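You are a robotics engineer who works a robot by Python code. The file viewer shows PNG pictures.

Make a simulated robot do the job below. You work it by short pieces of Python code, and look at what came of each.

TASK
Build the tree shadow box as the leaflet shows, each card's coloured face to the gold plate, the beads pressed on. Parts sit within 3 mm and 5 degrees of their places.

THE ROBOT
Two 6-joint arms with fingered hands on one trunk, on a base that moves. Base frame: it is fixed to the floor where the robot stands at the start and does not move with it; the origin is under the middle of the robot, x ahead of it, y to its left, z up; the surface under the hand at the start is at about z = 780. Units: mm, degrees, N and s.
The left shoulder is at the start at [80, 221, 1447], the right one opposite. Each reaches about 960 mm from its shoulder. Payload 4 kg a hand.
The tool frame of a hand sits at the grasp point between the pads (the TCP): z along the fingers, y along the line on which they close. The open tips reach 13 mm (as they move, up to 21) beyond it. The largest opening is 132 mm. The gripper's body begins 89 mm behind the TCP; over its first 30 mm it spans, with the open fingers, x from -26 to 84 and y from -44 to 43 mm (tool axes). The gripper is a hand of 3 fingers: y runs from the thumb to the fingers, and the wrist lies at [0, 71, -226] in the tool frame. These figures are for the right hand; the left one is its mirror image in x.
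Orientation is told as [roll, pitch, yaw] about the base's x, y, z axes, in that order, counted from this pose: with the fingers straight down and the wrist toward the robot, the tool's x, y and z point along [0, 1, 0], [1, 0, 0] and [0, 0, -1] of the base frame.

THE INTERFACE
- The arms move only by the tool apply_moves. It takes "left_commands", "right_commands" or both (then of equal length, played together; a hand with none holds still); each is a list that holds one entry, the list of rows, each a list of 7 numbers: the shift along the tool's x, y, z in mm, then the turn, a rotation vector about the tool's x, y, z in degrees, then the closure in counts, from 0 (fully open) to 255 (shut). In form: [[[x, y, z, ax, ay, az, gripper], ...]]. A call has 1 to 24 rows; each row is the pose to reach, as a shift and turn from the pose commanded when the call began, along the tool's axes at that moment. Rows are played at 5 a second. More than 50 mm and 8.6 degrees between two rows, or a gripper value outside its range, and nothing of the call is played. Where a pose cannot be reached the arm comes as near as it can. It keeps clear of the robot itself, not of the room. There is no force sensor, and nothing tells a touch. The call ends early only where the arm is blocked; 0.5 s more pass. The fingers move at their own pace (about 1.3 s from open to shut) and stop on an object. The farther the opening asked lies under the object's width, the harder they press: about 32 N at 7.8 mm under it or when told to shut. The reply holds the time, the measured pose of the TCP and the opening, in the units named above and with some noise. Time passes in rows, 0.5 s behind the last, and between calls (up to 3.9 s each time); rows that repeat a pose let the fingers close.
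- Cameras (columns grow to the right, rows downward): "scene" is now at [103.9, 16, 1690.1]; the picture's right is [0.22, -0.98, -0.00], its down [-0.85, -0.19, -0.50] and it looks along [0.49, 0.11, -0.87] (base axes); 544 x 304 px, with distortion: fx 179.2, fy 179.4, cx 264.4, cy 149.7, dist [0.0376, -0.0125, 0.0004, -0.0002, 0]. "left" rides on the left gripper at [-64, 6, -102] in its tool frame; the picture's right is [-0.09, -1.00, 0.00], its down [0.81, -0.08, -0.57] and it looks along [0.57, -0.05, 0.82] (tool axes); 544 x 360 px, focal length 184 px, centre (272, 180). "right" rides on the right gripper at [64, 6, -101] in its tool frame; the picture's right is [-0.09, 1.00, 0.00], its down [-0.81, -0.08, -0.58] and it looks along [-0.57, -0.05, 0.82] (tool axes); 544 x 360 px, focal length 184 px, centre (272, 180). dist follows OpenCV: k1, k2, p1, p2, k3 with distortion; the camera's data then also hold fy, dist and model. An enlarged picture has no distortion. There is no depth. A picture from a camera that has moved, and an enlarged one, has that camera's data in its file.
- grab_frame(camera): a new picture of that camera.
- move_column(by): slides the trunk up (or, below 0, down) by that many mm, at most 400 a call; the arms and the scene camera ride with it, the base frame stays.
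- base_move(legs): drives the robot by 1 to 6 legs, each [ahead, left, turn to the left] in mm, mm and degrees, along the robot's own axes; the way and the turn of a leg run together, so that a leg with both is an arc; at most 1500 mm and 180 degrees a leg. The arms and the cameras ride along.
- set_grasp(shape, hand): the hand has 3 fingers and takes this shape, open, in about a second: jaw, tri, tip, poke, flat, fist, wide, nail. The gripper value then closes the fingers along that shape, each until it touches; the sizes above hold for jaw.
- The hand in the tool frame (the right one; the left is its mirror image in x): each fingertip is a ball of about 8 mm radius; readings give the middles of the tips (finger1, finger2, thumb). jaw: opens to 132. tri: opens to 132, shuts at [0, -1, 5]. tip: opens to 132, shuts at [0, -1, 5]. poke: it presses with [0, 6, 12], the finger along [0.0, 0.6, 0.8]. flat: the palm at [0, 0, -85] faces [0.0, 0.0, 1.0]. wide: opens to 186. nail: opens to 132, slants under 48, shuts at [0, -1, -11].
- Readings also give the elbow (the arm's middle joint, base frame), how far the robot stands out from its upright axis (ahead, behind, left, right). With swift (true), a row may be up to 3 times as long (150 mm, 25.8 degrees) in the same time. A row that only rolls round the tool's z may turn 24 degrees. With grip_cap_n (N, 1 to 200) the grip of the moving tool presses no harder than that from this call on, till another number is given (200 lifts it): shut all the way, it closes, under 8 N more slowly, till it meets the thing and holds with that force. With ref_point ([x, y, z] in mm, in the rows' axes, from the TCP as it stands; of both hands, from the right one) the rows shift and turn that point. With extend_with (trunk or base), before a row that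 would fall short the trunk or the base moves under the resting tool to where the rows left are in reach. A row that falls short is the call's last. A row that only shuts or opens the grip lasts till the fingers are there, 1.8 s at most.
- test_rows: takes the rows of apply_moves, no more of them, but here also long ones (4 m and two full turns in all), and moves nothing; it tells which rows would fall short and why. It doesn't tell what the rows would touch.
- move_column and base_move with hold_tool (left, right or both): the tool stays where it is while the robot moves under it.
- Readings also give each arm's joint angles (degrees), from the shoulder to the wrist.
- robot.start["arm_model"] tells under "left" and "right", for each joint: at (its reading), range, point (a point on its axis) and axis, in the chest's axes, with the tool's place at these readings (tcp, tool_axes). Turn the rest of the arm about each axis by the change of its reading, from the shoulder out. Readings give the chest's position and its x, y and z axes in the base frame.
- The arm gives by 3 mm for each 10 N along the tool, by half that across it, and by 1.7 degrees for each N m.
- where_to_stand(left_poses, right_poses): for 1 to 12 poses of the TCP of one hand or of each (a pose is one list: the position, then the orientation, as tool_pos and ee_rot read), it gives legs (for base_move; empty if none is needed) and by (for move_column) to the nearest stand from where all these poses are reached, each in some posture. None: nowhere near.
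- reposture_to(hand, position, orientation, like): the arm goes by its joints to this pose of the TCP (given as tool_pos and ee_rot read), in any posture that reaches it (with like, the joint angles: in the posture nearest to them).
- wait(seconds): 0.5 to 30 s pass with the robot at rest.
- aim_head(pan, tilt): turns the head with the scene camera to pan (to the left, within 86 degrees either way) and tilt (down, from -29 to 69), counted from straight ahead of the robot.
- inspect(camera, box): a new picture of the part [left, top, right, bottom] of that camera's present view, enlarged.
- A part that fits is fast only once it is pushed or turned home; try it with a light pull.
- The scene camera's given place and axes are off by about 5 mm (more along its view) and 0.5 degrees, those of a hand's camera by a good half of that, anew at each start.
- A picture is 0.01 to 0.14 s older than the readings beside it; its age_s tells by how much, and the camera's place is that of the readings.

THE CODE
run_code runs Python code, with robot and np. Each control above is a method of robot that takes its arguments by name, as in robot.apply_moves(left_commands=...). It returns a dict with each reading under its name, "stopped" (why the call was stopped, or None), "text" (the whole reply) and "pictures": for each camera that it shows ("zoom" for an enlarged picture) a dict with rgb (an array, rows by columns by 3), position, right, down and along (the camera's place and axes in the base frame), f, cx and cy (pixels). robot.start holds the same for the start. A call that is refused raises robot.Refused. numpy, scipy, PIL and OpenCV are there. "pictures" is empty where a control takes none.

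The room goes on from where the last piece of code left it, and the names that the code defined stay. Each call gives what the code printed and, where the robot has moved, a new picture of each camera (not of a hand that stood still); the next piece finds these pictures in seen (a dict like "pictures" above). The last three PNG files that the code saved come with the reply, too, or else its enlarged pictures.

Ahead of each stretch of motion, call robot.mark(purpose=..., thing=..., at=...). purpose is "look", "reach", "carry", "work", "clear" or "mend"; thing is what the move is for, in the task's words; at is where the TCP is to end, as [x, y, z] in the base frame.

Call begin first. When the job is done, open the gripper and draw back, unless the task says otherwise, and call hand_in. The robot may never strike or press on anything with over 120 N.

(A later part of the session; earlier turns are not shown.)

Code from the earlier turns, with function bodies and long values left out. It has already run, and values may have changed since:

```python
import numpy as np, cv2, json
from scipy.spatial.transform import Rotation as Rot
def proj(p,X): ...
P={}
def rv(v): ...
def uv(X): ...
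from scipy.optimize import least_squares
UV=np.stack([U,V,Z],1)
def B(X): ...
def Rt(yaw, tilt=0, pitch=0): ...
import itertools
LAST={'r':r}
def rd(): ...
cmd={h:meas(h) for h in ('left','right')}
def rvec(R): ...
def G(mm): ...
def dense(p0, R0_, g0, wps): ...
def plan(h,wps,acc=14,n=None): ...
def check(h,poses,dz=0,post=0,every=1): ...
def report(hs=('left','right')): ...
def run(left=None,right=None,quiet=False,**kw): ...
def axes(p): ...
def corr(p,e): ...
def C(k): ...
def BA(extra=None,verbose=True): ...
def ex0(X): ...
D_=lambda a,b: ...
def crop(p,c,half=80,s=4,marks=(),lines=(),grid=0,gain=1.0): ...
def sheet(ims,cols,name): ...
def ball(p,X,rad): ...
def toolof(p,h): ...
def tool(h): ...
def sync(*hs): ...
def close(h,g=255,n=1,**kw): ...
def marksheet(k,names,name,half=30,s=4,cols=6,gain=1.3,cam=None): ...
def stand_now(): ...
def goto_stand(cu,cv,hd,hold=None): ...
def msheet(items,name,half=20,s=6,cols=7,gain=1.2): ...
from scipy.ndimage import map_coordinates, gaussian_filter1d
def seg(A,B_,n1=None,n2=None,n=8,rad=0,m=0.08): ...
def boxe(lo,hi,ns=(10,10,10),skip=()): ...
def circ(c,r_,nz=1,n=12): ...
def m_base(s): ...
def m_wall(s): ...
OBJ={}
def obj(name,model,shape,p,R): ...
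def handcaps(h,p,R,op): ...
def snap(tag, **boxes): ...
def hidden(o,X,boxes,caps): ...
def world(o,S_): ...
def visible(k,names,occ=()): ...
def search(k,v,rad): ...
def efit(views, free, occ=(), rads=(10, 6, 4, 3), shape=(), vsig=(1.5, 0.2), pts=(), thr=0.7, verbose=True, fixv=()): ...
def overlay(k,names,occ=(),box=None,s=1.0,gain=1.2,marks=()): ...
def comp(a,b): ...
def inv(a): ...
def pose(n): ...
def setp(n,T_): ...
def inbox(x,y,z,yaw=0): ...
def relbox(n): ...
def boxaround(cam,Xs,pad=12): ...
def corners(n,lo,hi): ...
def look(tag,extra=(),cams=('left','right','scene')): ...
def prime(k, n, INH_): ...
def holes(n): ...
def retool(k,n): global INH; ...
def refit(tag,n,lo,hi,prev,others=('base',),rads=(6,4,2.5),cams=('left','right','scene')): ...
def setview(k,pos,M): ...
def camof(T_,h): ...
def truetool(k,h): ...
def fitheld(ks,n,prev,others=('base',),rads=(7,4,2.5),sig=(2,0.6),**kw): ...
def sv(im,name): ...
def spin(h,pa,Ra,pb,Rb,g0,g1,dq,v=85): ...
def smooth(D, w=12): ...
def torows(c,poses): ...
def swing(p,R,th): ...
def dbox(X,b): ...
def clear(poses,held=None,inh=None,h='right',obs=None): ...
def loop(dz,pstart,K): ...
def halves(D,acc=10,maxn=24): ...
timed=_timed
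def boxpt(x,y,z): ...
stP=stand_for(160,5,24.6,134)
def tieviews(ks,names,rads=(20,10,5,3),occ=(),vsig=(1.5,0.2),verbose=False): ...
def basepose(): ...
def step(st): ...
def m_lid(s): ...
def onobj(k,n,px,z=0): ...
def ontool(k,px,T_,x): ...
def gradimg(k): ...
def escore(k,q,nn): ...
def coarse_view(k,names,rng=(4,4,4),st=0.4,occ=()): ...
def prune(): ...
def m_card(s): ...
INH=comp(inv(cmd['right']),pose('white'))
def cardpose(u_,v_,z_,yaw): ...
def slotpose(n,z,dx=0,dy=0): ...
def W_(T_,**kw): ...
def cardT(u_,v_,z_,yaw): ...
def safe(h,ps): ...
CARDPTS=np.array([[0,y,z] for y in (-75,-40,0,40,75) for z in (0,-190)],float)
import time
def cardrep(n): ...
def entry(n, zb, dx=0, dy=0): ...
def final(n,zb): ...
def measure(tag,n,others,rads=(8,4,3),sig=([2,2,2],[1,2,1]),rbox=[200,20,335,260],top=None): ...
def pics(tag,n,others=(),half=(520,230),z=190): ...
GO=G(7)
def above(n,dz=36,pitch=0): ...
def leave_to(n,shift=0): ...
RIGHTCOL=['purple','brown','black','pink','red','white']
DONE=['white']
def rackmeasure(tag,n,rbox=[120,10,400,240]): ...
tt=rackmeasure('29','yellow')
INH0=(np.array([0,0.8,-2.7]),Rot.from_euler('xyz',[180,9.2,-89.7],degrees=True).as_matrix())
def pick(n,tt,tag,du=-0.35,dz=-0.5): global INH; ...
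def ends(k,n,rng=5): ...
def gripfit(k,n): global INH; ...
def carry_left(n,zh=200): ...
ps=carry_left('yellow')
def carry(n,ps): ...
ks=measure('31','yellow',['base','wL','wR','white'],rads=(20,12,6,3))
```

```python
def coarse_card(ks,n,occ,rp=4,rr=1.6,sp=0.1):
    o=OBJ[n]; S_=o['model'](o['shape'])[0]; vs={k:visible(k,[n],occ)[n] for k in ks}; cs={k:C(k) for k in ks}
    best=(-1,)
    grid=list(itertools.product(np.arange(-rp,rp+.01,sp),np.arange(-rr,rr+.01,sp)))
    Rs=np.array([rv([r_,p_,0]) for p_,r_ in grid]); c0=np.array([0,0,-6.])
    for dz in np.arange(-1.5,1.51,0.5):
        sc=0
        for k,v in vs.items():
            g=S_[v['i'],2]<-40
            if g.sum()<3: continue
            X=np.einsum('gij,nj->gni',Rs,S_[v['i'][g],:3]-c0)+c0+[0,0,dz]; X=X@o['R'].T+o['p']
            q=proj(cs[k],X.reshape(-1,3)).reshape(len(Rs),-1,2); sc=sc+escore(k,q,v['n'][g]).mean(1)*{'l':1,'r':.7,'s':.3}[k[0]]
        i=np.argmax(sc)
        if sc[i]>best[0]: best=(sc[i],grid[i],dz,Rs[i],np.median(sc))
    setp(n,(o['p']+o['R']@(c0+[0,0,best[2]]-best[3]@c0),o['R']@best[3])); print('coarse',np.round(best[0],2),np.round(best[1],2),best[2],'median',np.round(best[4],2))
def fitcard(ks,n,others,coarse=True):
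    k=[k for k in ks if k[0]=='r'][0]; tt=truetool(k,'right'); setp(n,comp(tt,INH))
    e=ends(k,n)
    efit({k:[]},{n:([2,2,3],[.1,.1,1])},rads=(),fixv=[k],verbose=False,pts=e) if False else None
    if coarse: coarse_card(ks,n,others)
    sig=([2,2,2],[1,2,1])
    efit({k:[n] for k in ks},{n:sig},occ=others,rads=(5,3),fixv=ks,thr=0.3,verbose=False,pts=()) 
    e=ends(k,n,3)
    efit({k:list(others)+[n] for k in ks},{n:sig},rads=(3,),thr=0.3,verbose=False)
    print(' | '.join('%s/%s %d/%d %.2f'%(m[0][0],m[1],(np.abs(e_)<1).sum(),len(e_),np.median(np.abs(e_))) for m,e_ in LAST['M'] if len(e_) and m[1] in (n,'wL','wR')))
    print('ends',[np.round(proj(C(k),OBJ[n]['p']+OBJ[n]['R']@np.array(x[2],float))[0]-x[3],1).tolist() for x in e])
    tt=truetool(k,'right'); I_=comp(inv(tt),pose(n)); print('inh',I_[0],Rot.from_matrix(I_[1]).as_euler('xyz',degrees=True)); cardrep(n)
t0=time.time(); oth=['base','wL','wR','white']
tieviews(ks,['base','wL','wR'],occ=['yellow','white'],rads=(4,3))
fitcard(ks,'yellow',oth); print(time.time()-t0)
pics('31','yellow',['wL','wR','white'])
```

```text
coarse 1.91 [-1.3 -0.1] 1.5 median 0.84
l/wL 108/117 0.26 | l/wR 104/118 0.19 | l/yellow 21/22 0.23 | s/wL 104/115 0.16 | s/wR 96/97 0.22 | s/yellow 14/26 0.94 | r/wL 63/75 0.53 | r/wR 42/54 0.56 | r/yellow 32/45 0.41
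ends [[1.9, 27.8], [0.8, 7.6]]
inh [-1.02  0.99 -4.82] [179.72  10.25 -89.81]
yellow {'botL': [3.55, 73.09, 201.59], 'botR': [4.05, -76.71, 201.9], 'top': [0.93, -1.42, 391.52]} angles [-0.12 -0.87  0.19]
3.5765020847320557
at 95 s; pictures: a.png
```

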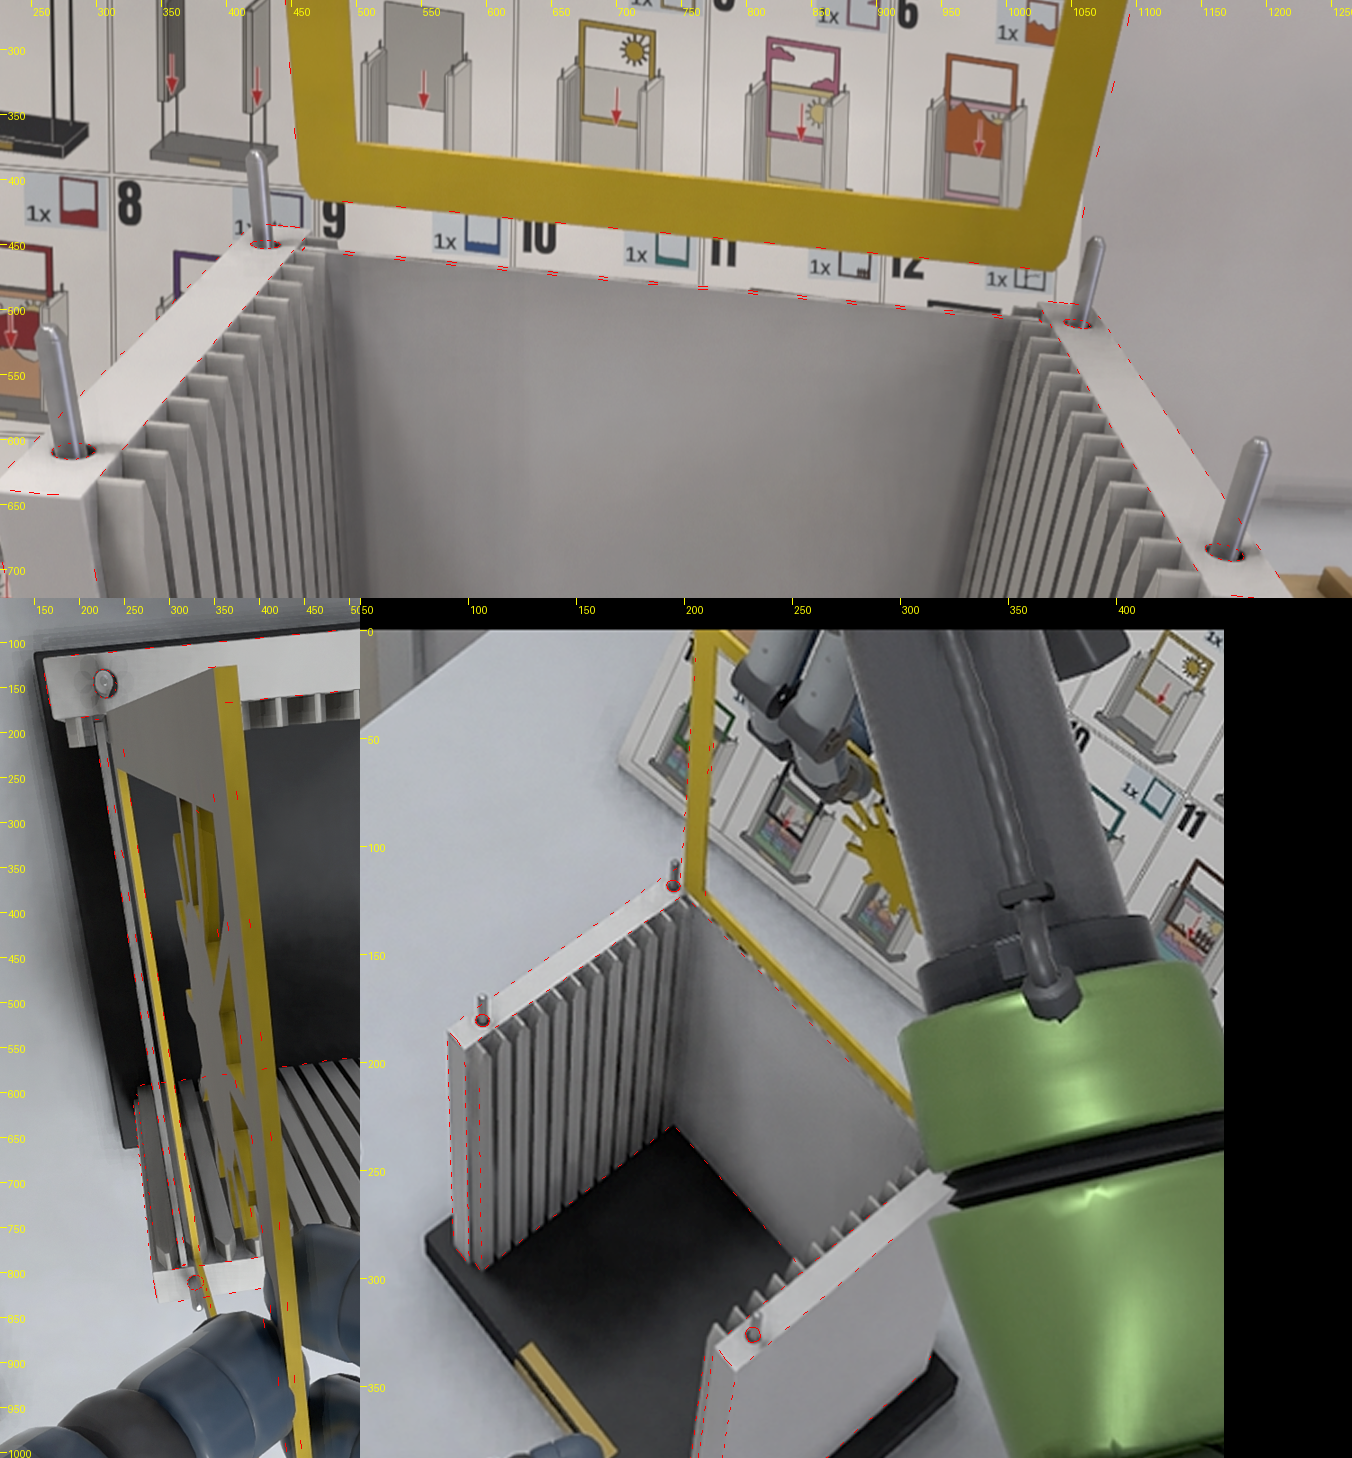

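```python
a=crop(P['r31'],(300,230),(130,130),4,grid=20,gain=1.2); b=crop(P['r31'],(340,780),(70,130),4,grid=20,gain=1.2)
sv(np.hstack([a,b]),'a.png')
a=crop(P['l31'],(470,400),(80,80),5,grid=20,gain=1.2); b=crop(P['l31'],(1030,460),(80,80),5,grid=20,gain=1.2)
sv(np.hstack([a,b]),'b.png'); print(OBJ['yellow']['shape'])
```

```text
{'t': 1.0, 'w': 74.9, 'H': 189.8, 'side': 11, 'top': 10}
at 95 s; pictures: a.png, b.png
```

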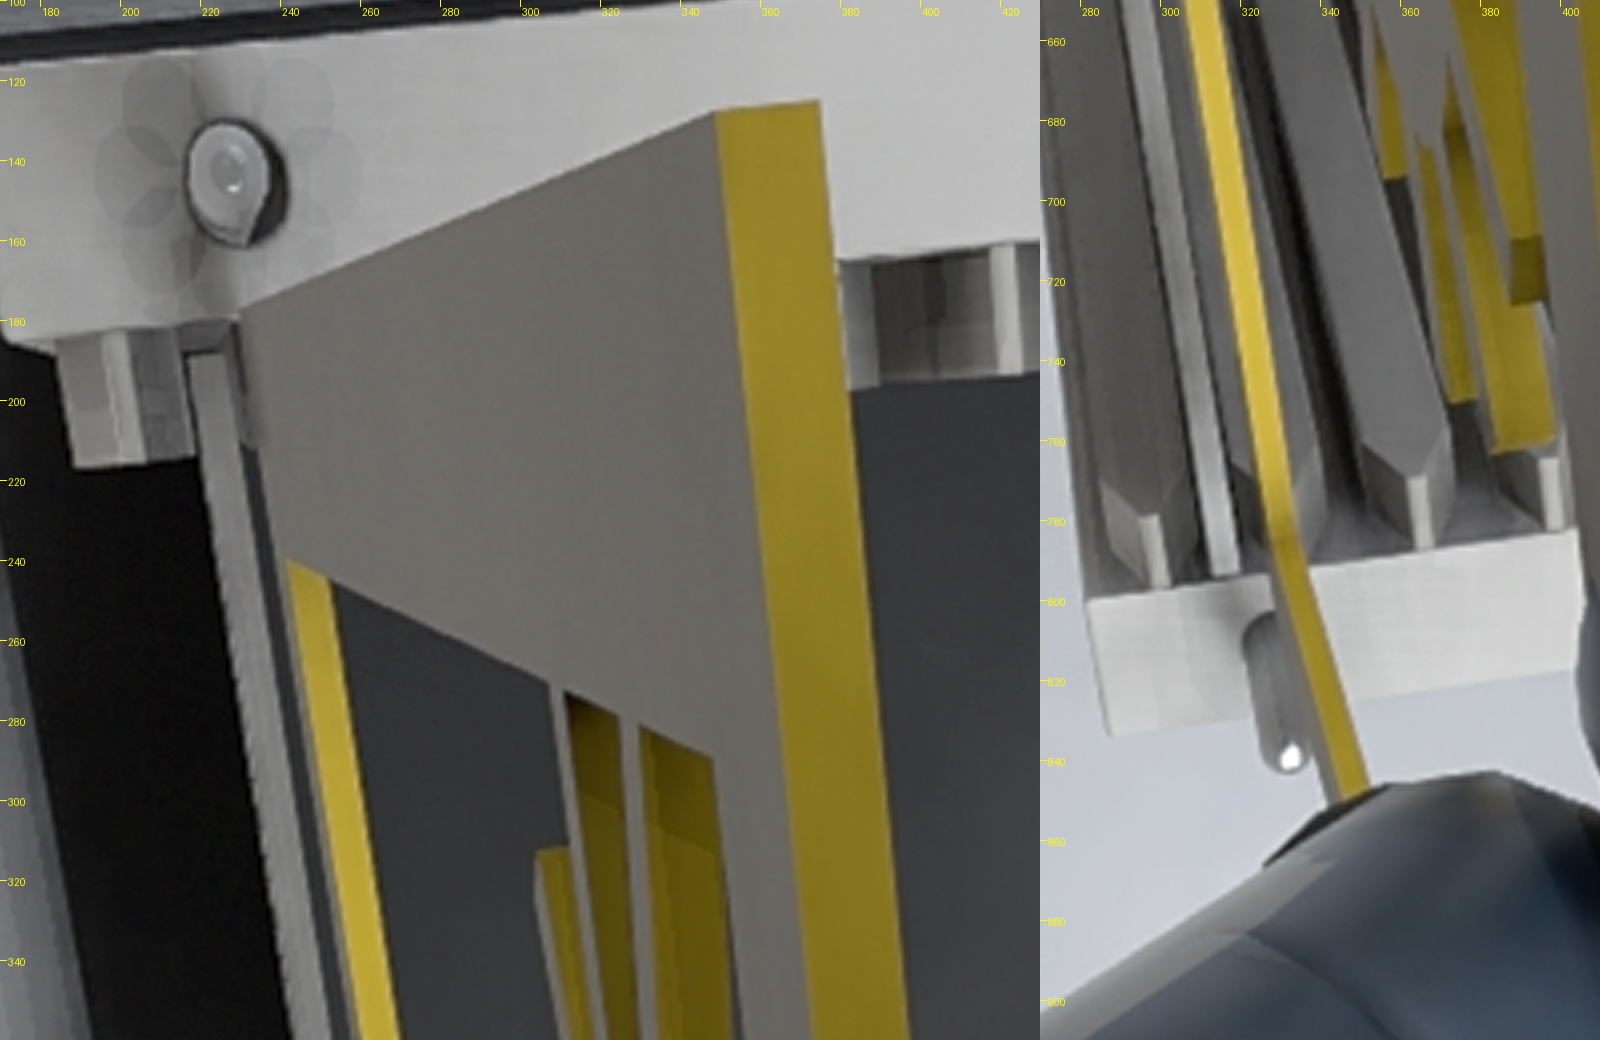

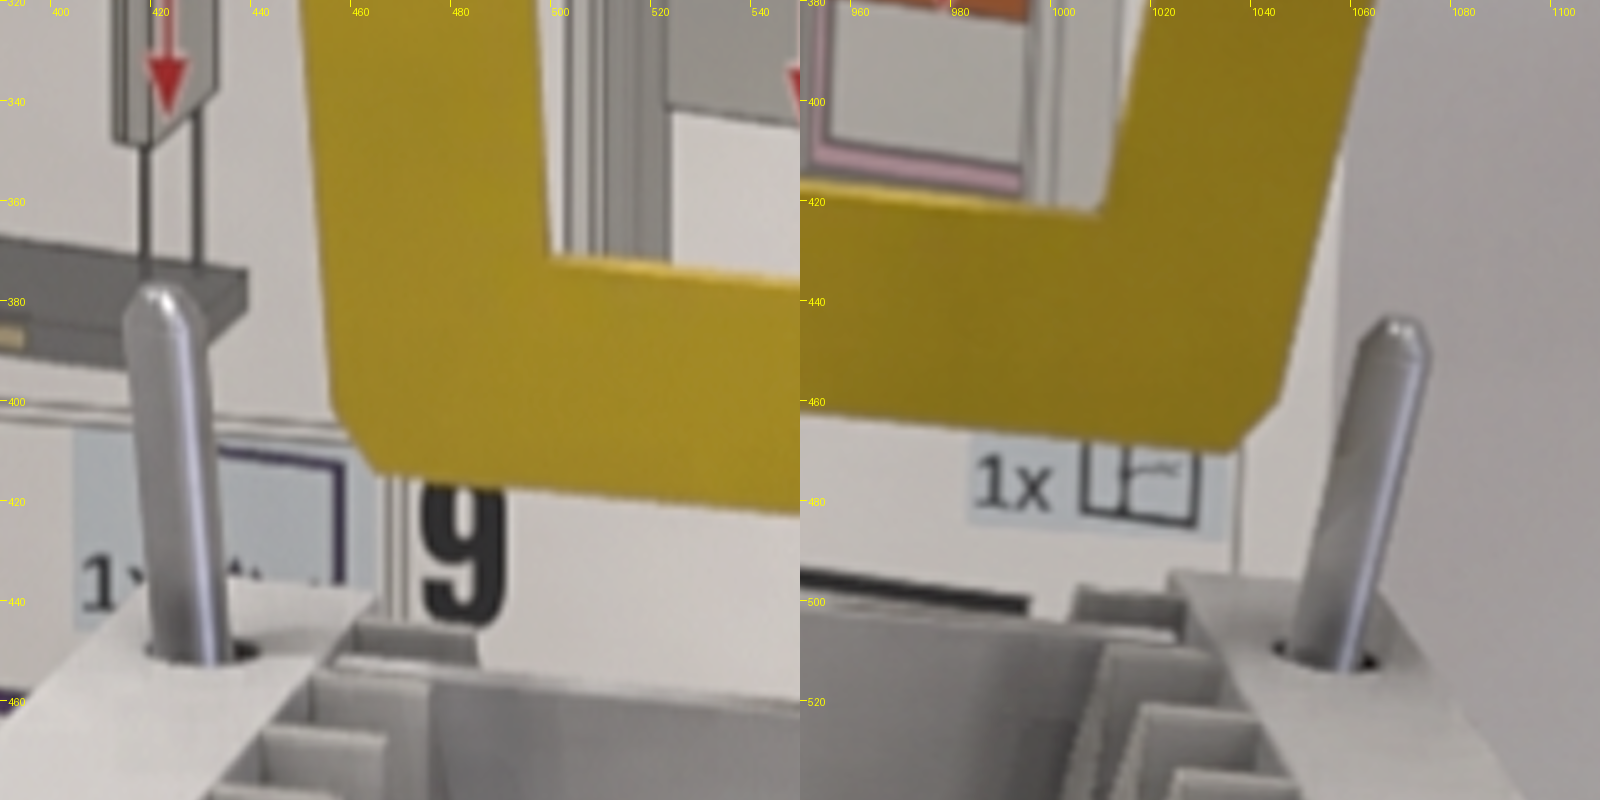

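```python
def outline(k,n,rng=11):
    # side and lower edges of the card's front face in the front view, walking outward from inside the frame
    c=C(k); o=OBJ[n]; w,H=o['shape']['w'],o['shape']['H']; im=c['rgb'].astype(np.float32); Hh,Ww=im.shape[:2]; out=[]
    S_=[((-1,sy*w,z),(0,sy,0),(0,0,1)) for sy in (-1,1) for z in np.arange(-H+8,-H+75,4)]+[((-1,y,-H),(0,0,-1),(0,1,0)) for y in np.arange(-62,63,7)]
    for X,d,t in S_:
        X,d,t=map(np.array,(X,d,t)); ss=np.arange(-5.5,rng-5.5+4,0.1); q=proj(c,(X+ss[:,None]*d)@o['R'].T+o['p'])
        if q[:,0].min()<3 or q[:,1].min()<3 or q[:,0].max()>Ww-4 or q[:,1].max()>Hh-4: continue
        pr=np.stack([map_coordinates(im[...,i],[q[:,1],q[:,0]],order=1) for i in range(3)],1); pr=gaussian_filter1d(pr,1.5,axis=0)
        dd=np.linalg.norm(pr-pr[:5].mean(0),axis=1); j=np.argmax(dd>22)
        if j<6 or j>len(ss)-10: continue
        g=np.linalg.norm(np.gradient(pr,axis=0),axis=1); a=j-3+np.argmax(g[j-3:j+8]); 
        tt_=proj(c,(X+t)@o['R'].T+o['p'])[0]-proj(c,X@o['R'].T+o['p'])[0]; tt_/=np.linalg.norm(tt_)
        out.append((X,q[a],np.array([-tt_[1],tt_[0]])))
    return out
def fitcard(ks,n,others,init=True,verbose=True):
    kr=[k for k in ks if k[0]=='r'][0]; kl=[k for k in ks if k[0]=='l'][0]; tt=truetool(kr,'right')
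    if init: setp(n,comp(tt,INH))
    e=ends(kr,n,4); cr,cl=C(kr),C(kl)
    for it in range(2):
        L=outline(kl,n); X=np.array([a[0] for a in L],float); q=np.array([a[1] for a in L]); nn=np.array([a[2] for a in L]); T0_=pose(n)
        def f(x):
            p,R=T0_[0]+T0_[1]@x[:3],T0_[1]@rv(x[3:]); a=((proj(cl,X@R.T+p)-q)*nn).sum(1)
            b=np.concatenate([proj(cr,p+R@np.array(z[2],float))[0]-z[3] for z in e]); return np.r_[a,b*0.7,x/[3,3,3,2,4,2]]
        s=least_squares(f,np.zeros(6),loss='soft_l1',f_scale=1.0); s=least_squares(f,s.x,loss='cauchy',f_scale=1.5); x=s.x; setp(n,(T0_[0]+T0_[1]@x[:3],T0_[1]@rv(x[3:])))
    r_=f(x); print('outline n=%d in=%d med=%.2f'%(len(L),(np.abs(r_[:len(L)])<1.5).sum(),np.median(np.abs(r_[:len(L)]))),'ends',np.round(r_[len(L):len(L)+4]/0.7,1)); cardrep(n)
    T1=pose(n)
    efit({k:[n] for k in ks},{n:([.5,.3,.3],[.1,.25,.3])},occ=others,rads=(2.5,),fixv=ks,thr=0.4,verbose=False)
    print(' | '.join('%s %d/%d %.2f'%(m[0][0],(np.abs(e_)<1).sum(),len(e_),np.median(np.abs(e_))) for m,e_ in LAST['M'] if len(e_)))
    I_=comp(inv(tt),pose(n)); print('inh',I_[0],Rot.from_matrix(I_[1]).as_euler('xyz',degrees=True)); cardrep(n)
setp('white',final('white',-0.8))
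fitcard(ks,'yellow',oth); pics('31','yellow',['wL','wR','white'])
```

```text
outline n=52 in=51 med=0.15 ends [-0.  33.6  0.6 10.5]
yellow {'botL': [6.24, 73.74, 200.85], 'botR': [6.7, -76.06, 200.89], 'top': [1.09, -1.12, 390.59]} angles [-0.02 -1.63  0.18]
l 29/29 0.17 | s 18/23 0.25 | r 25/33 0.47
inh [-1.25  0.73 -4.09] [179.8   11.03 -89.97]
yellow {'botL': [6.08, 73.69, 201.01], 'botR': [7.0, -76.11, 201.06], 'top': [1.07, -1.18, 390.76]} angles [-0.02 -1.65  0.35]
at 95 s; pictures: a.png
```

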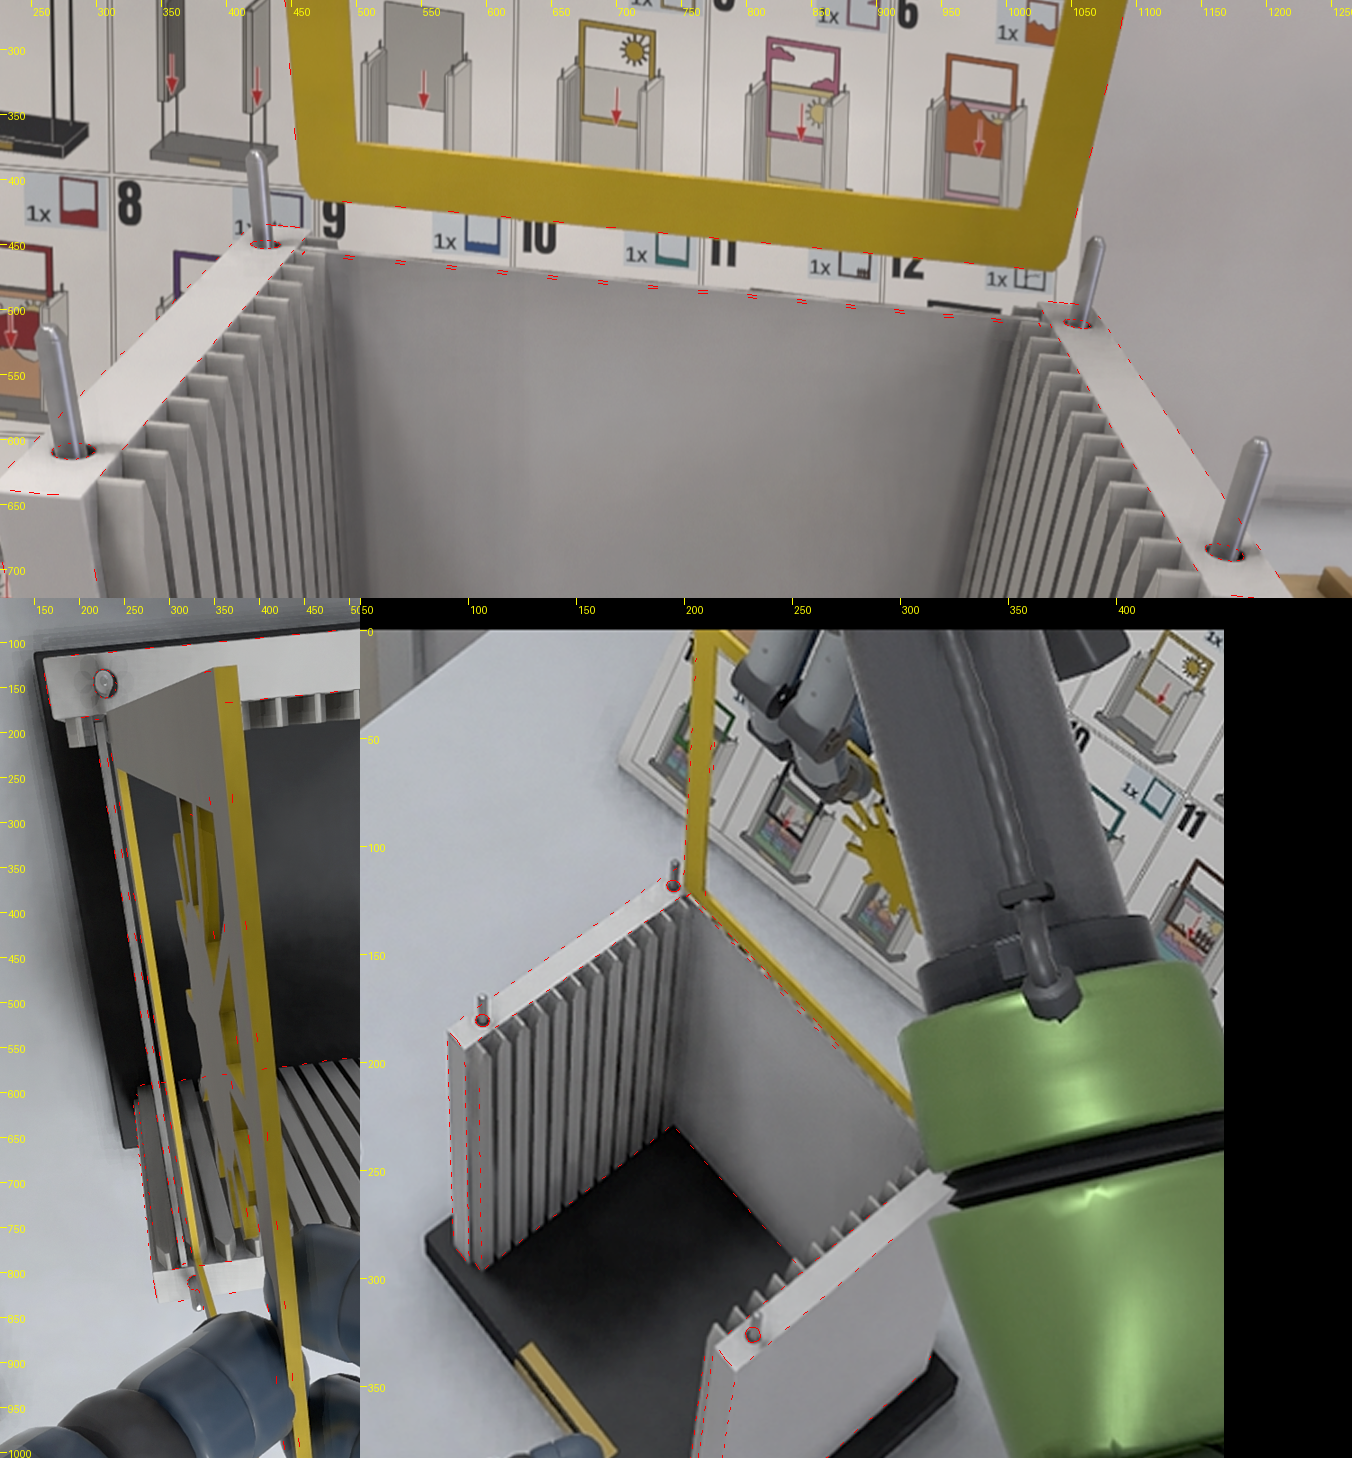

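```python
def ends(k,n,rng=4):
    c=C(k); o=OBJ[n]; out=[]
    for sy in (-1,1):
        ys=sy*(o['shape']['w']+np.arange(-rng,rng,0.04)); pr=0
        for x in (-.2,0,.2):
            q=proj(c,np.array([[x,y,0] for y in ys])@o['R'].T+o['p'])
            pr=pr+np.stack([map_coordinates(c['rgb'][...,i].astype(float),[q[:,1],q[:,0]],order=1,mode='nearest') for i in range(3)],1)/3
        pr=gaussian_filter1d(pr,1.5,axis=0); dd=np.linalg.norm(pr-pr[:10].mean(0),axis=1); j=max(3,np.argmax(dd>20))
        g=np.linalg.norm(np.gradient(pr,axis=0),axis=1); i=j-3+np.argmax(g[j-3:j+10])
        out.append((k,n,(0,sy*o['shape']['w'],0),proj(c,o['p']+o['R']@np.array([0,ys[i],0]))[0]))
    return out
fitcard(ks,'yellow',oth,init=False)
def measure(tag,n,rbox=[200,20,335,260]):
    prune(); setp(n,comp(cmd['right'],INH)); oth=['base','wL','wR']
    ks=look(tag,corners(n,(-1,-75,-190),(1,75,-110)),cams=('left','scene'))+snap(tag,right=rbox)
    setview('r'+tag,*camof(cmd['right'],'right'))
    cv=[coarse_view(k,oth,occ=[n]+DONE)[1] for k in ks]
    tieviews(ks,oth,occ=[n]+DONE,rads=(8,4,3))
    print(cv,' | '.join('%s/%s %d/%d %.2f'%(m[0][0],m[1],(np.abs(e)<1).sum(),len(e),np.median(np.abs(e))) for m,e in LAST['M'] if len(e)))
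    tt=truetool('r'+tag,'right'); print('tool',UV.T@(tt[0]-cmd['right'][0]),UV.T@rvec(tt[1]@cmd['right'][1].T))
    fitcard(ks,n,oth+DONE); pics(tag,n,['wL','wR']); return ks
def enter(n,tag,zb=174):
    retool('r'+tag,n); o=OBJ[n]; z0=(comp(inv(pose('base')),(o['p']+o['R']@np.array([0,0,-o['shape']['H']]),o['R'])))[0][2]
    ps=plan('right',[W_(entry(n,max(z0-4,195)),v=6,r=2.5),W_(entry(n,zb),v=6)],acc=5); safe('right',ps); run(right=ps)
enter('yellow','31'); ks=measure('32','yellow')
```

```text
outline n=52 in=51 med=0.33 ends [-0.   0.3  0.9  2.4]
yellow {'botL': [6.02, 73.69, 200.89], 'botR': [7.04, -76.1, 200.82], 'top': [1.0, -1.33, 390.57]} angles [ 0.03 -1.67  0.39]
l 29/29 0.19 | s 17/24 0.33 | r 32/40 0.56
inh [-1.09  0.77 -4.09] [179.84  11.03 -90.04]
yellow {'botL': [5.96, 73.71, 201.09], 'botR': [7.05, -76.09, 201.0], 'top': [1.03, -1.34, 390.76]} angles [ 0.03 -1.65  0.42]
tool vs cmd [ 0.64 -1.6  -0.05] [0.16 0.16 0.09] inh [-1.09  0.77 -4.09]
right uv [ 510.12  679.2  1159.5 ] err [ 0.85  1.2  -0.2 ] rot err [-0.11 -0.17  0.01] open 0.2 q [ -32.9   39.1   70.8  -27.5  -94.7 -121.6]
t 96.5 chest z 1581.6 stopped None
[0.76, 0.79, 0.81] l/base 20/20 0.29 | l/wL 104/110 0.31 | l/wR 103/114 0.22 | s/base 17/23 0.34 | s/wL 100/105 0.16 | s/wR 91/92 0.23 | r/base 18/31 0.72 | r/wL 56/61 0.38 | r/wR 45/55 0.57
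tool [ 1.65 -0.05  0.55] [-0.18  0.02  0.1 ]
outline n=51 in=44 med=0.34 ends [ 0.5 -1.3 -1.5 -0.2]
yellow {'botL': [-0.43, 74.13, 173.37], 'botR': [0.67, -75.67, 173.92], 'top': [-3.83, -0.1, 363.4]} angles [-0.21 -1.19  0.42]
l 29/33 0.44 | s 31/36 0.58 | r 38/45 0.46
inh [-1.03  0.53 -3.38] [179.81  10.48 -89.82]
yellow {'botL': [-0.45, 74.15, 173.49], 'botR': [0.35, -75.65, 174.05], 'top': [-3.72, -0.06, 363.54]} angles [-0.21 -1.11  0.31]
at 96 s; pictures: scene, right, a.png
```

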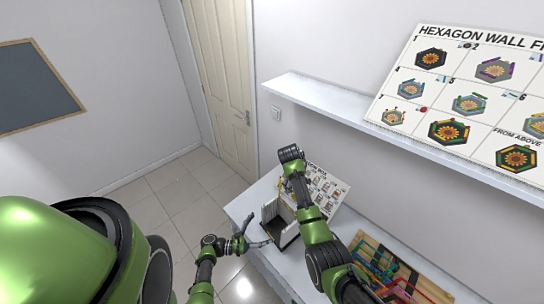

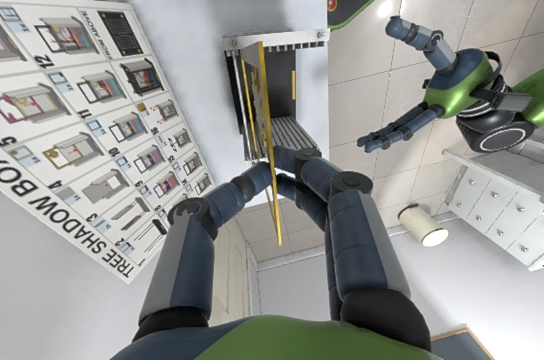

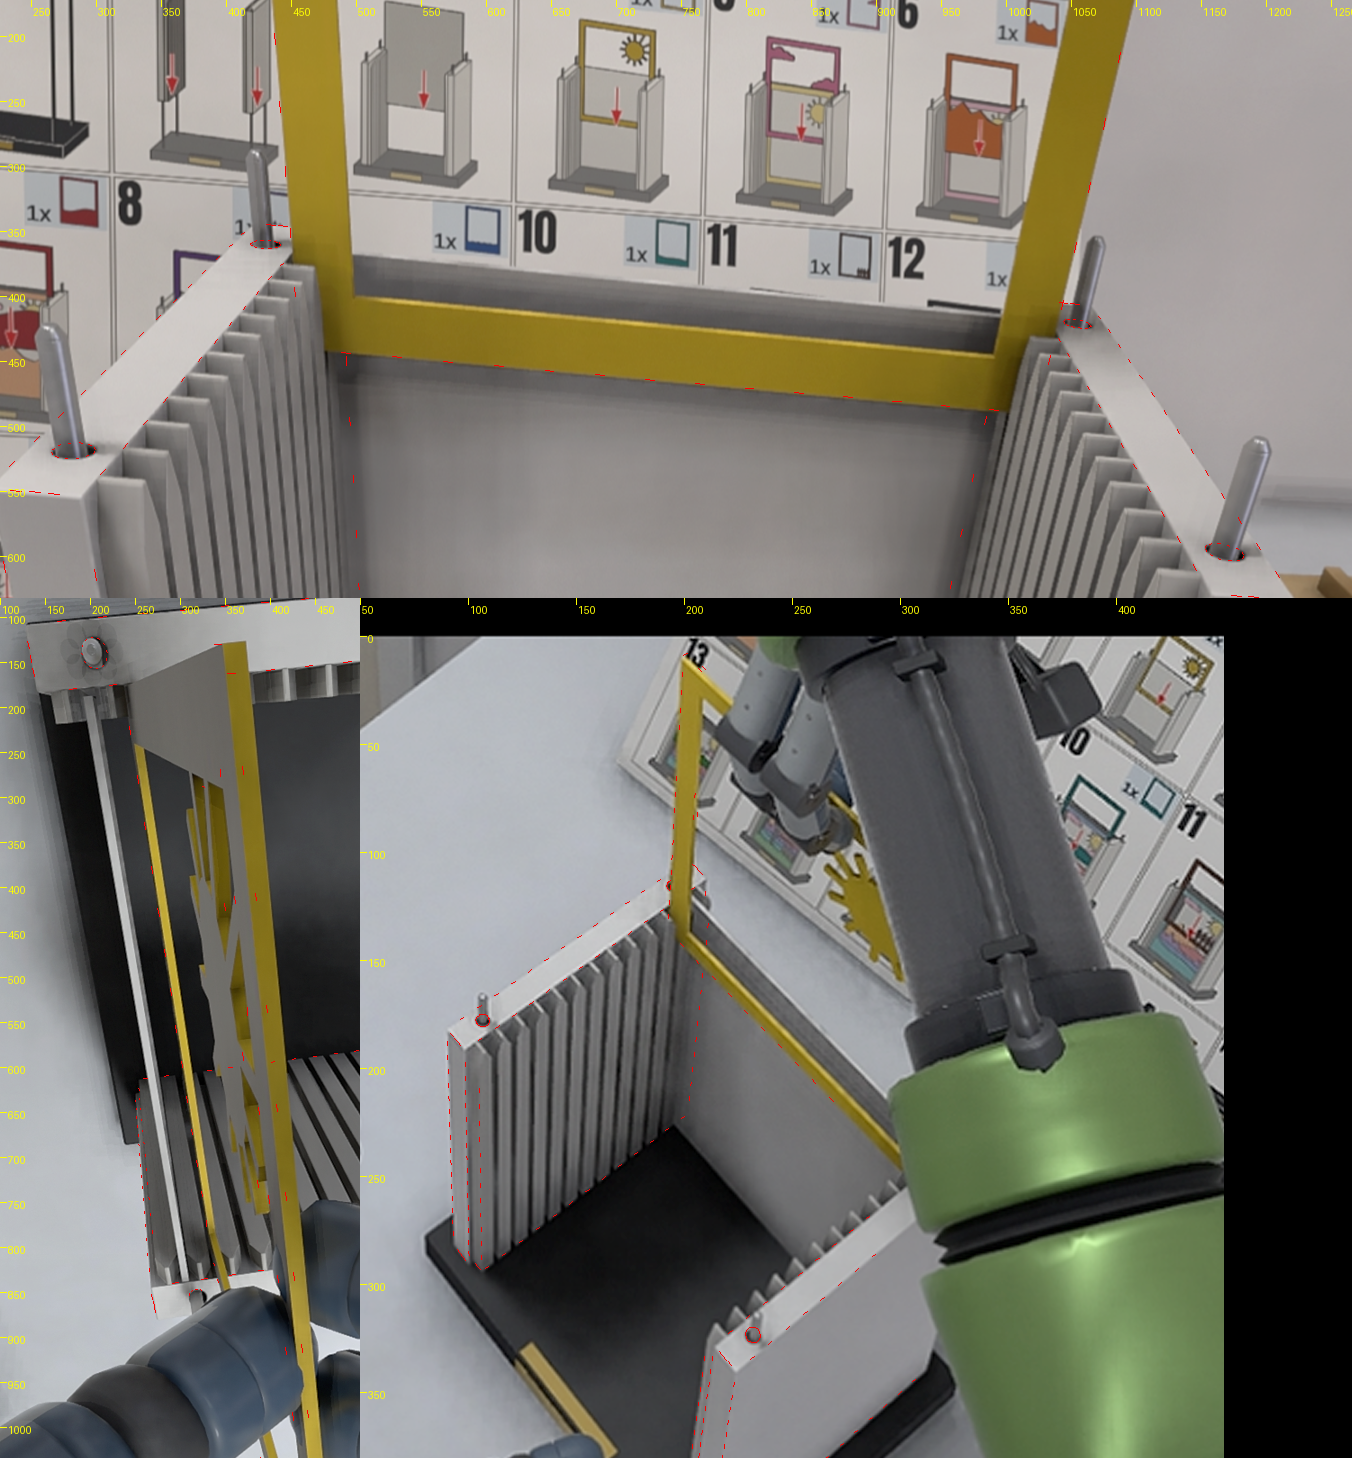

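```python
def slide(n,tag,zb=16):
    retool('r'+tag,n); e=comp(final(n,zb),inv(INH))
    # hand upright at the end, turned about the pinch
    c=INH[0]+INH[1]@np.array([0,0,-6.]); Rend=Rt(173.3-0.3+0.3); pend=e[0]+e[1]@c-Rend@c
    ps=plan('right',[W_(final(n,135),v=16,r=10),dict(p=pend,R=Rend,v=24)],acc=9); safe('right',ps); run(right=ps,quiet=True)
    return rd()['stopped']
def letgo(n):
    robot.mark(purpose='clear',thing=n+' card',at=[float(x) for x in B([*uv(cmd['right'][0])[:2],1042])])
    close('right',GO); DONE.append(n); setp(n,final(n,0))
def tonext(n):
    right=n in RIGHTCOL; p0,R0_=cmd['right']; a=uv(p0); p1,R1=above(n,44 if right else 36); b=uv(p1)+[0,165 if right else 0,0]
    ps=timed(dense(p0,R0_,GO,[dict(p=B([a[0],a[1],1042]),v=22,r=18),dict(p=B([b[0],b[1]+25,1042]),R=R1,r=20),dict(p=B(b),v=25)]),12); safe('right',ps)
    robot.mark(purpose='reach',thing=n+' card',at=[float(x) for x in OBJ[n]['p']])
    run(right=ps,quiet=right)
    if right: step(stP)
slide('yellow','32'); report(('right',))
ks=look('33',corners('base',(-60,-80,190),(60,80,240)),cams=('left',))
coarse_view('l33',['base','wL','wR']); tieviews(ks,['base','wL','wR'],rads=(6,3)); setp('yellow',final('yellow',16))
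sv(overlay('l33',['yellow','white'],s=1.1),'a.png')
```

```text
tool vs cmd [ 1.65 -0.05  0.55] [-0.18  0.02  0.1 ] inh [-1.03  0.53 -3.38]
right uv [ 513.98  678.64 1002.7 ] err [-0.11  0.98  0.25] rot err [ 0.09 -0.11 -0.2 ] open 0.1 q [ -36.    35.8   48.6  -39.   -71.5 -103.6]
t 99.0 chest z 1581.7 stopped None
at 99 s; pictures: scene, right, a.png
```

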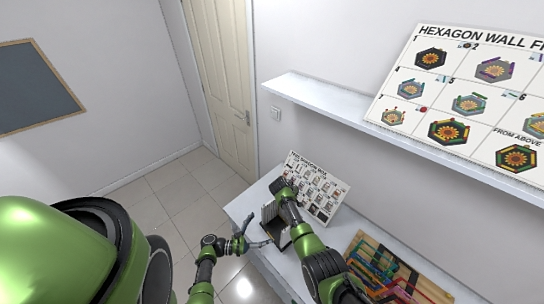

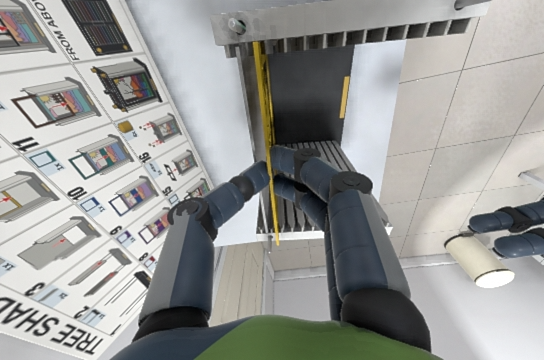

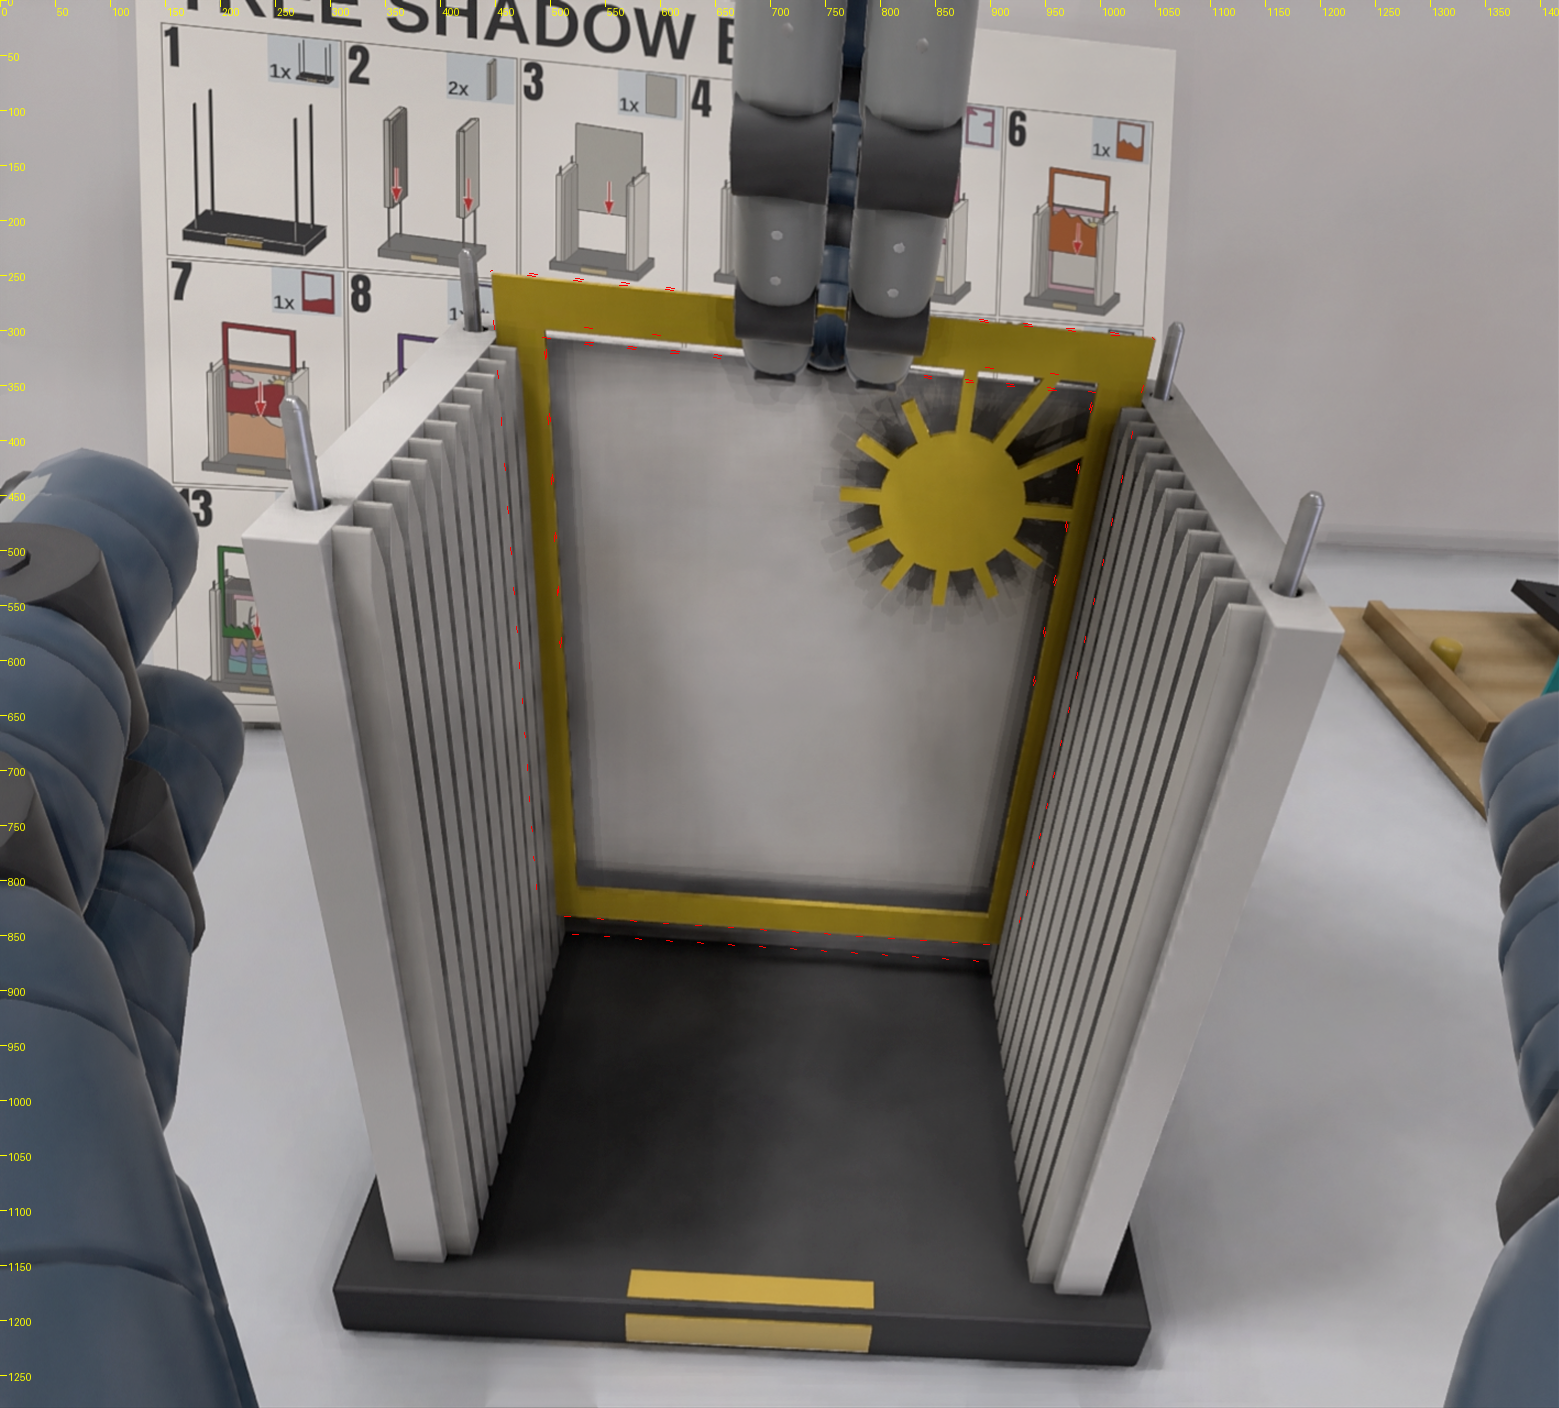

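```python
setp('white',final('white',0))
letgo('yellow'); tonext('pink')
tt=rackmeasure('34','pink')
```

```text
right uv [ 512.76  679.36 1002.7 ] err [-1.32  1.7   0.25] rot err [-0.  -0.  -0.2] open 5.5 q [ -36.1   35.9   48.5  -39.   -71.6 -103.5]
t 100.2 chest z 1581.6 stopped None
stand [ -1.6 174.1  25.1] None t 106.5
right uv [ 572.35   94.61 1017.9 ] err [-4.4   0.58 -1.3 ] rot err [ 0.1  -0.2  -0.31] open 7.4 q [  10.4   -5.5  108.4  -10.8  -64.  -163.3]
t 106.5 chest z 1581.7 stopped None
(array([-4. , -0.5, -0.5]), 0.71, 0.29)
purple 10/18 0.97 | brown 45/47 0.16 | black 33/52 0.61 | pink 12/14 0.28 | red 34/58 0.80 | lid 99/106 0.26
tool [ 572.86   93.4  1018.68] [-3.9  -0.63 -0.52] [ 0.06 -0.06 -0.26]
pink [566.88  92.33 975.18] moved [ 0.51 -0.02  0.04] [ 0.08  0.34 -0.3 ] [(np.int64(27), 37)]
at 106 s; pictures: scene, right, left, a.png
```

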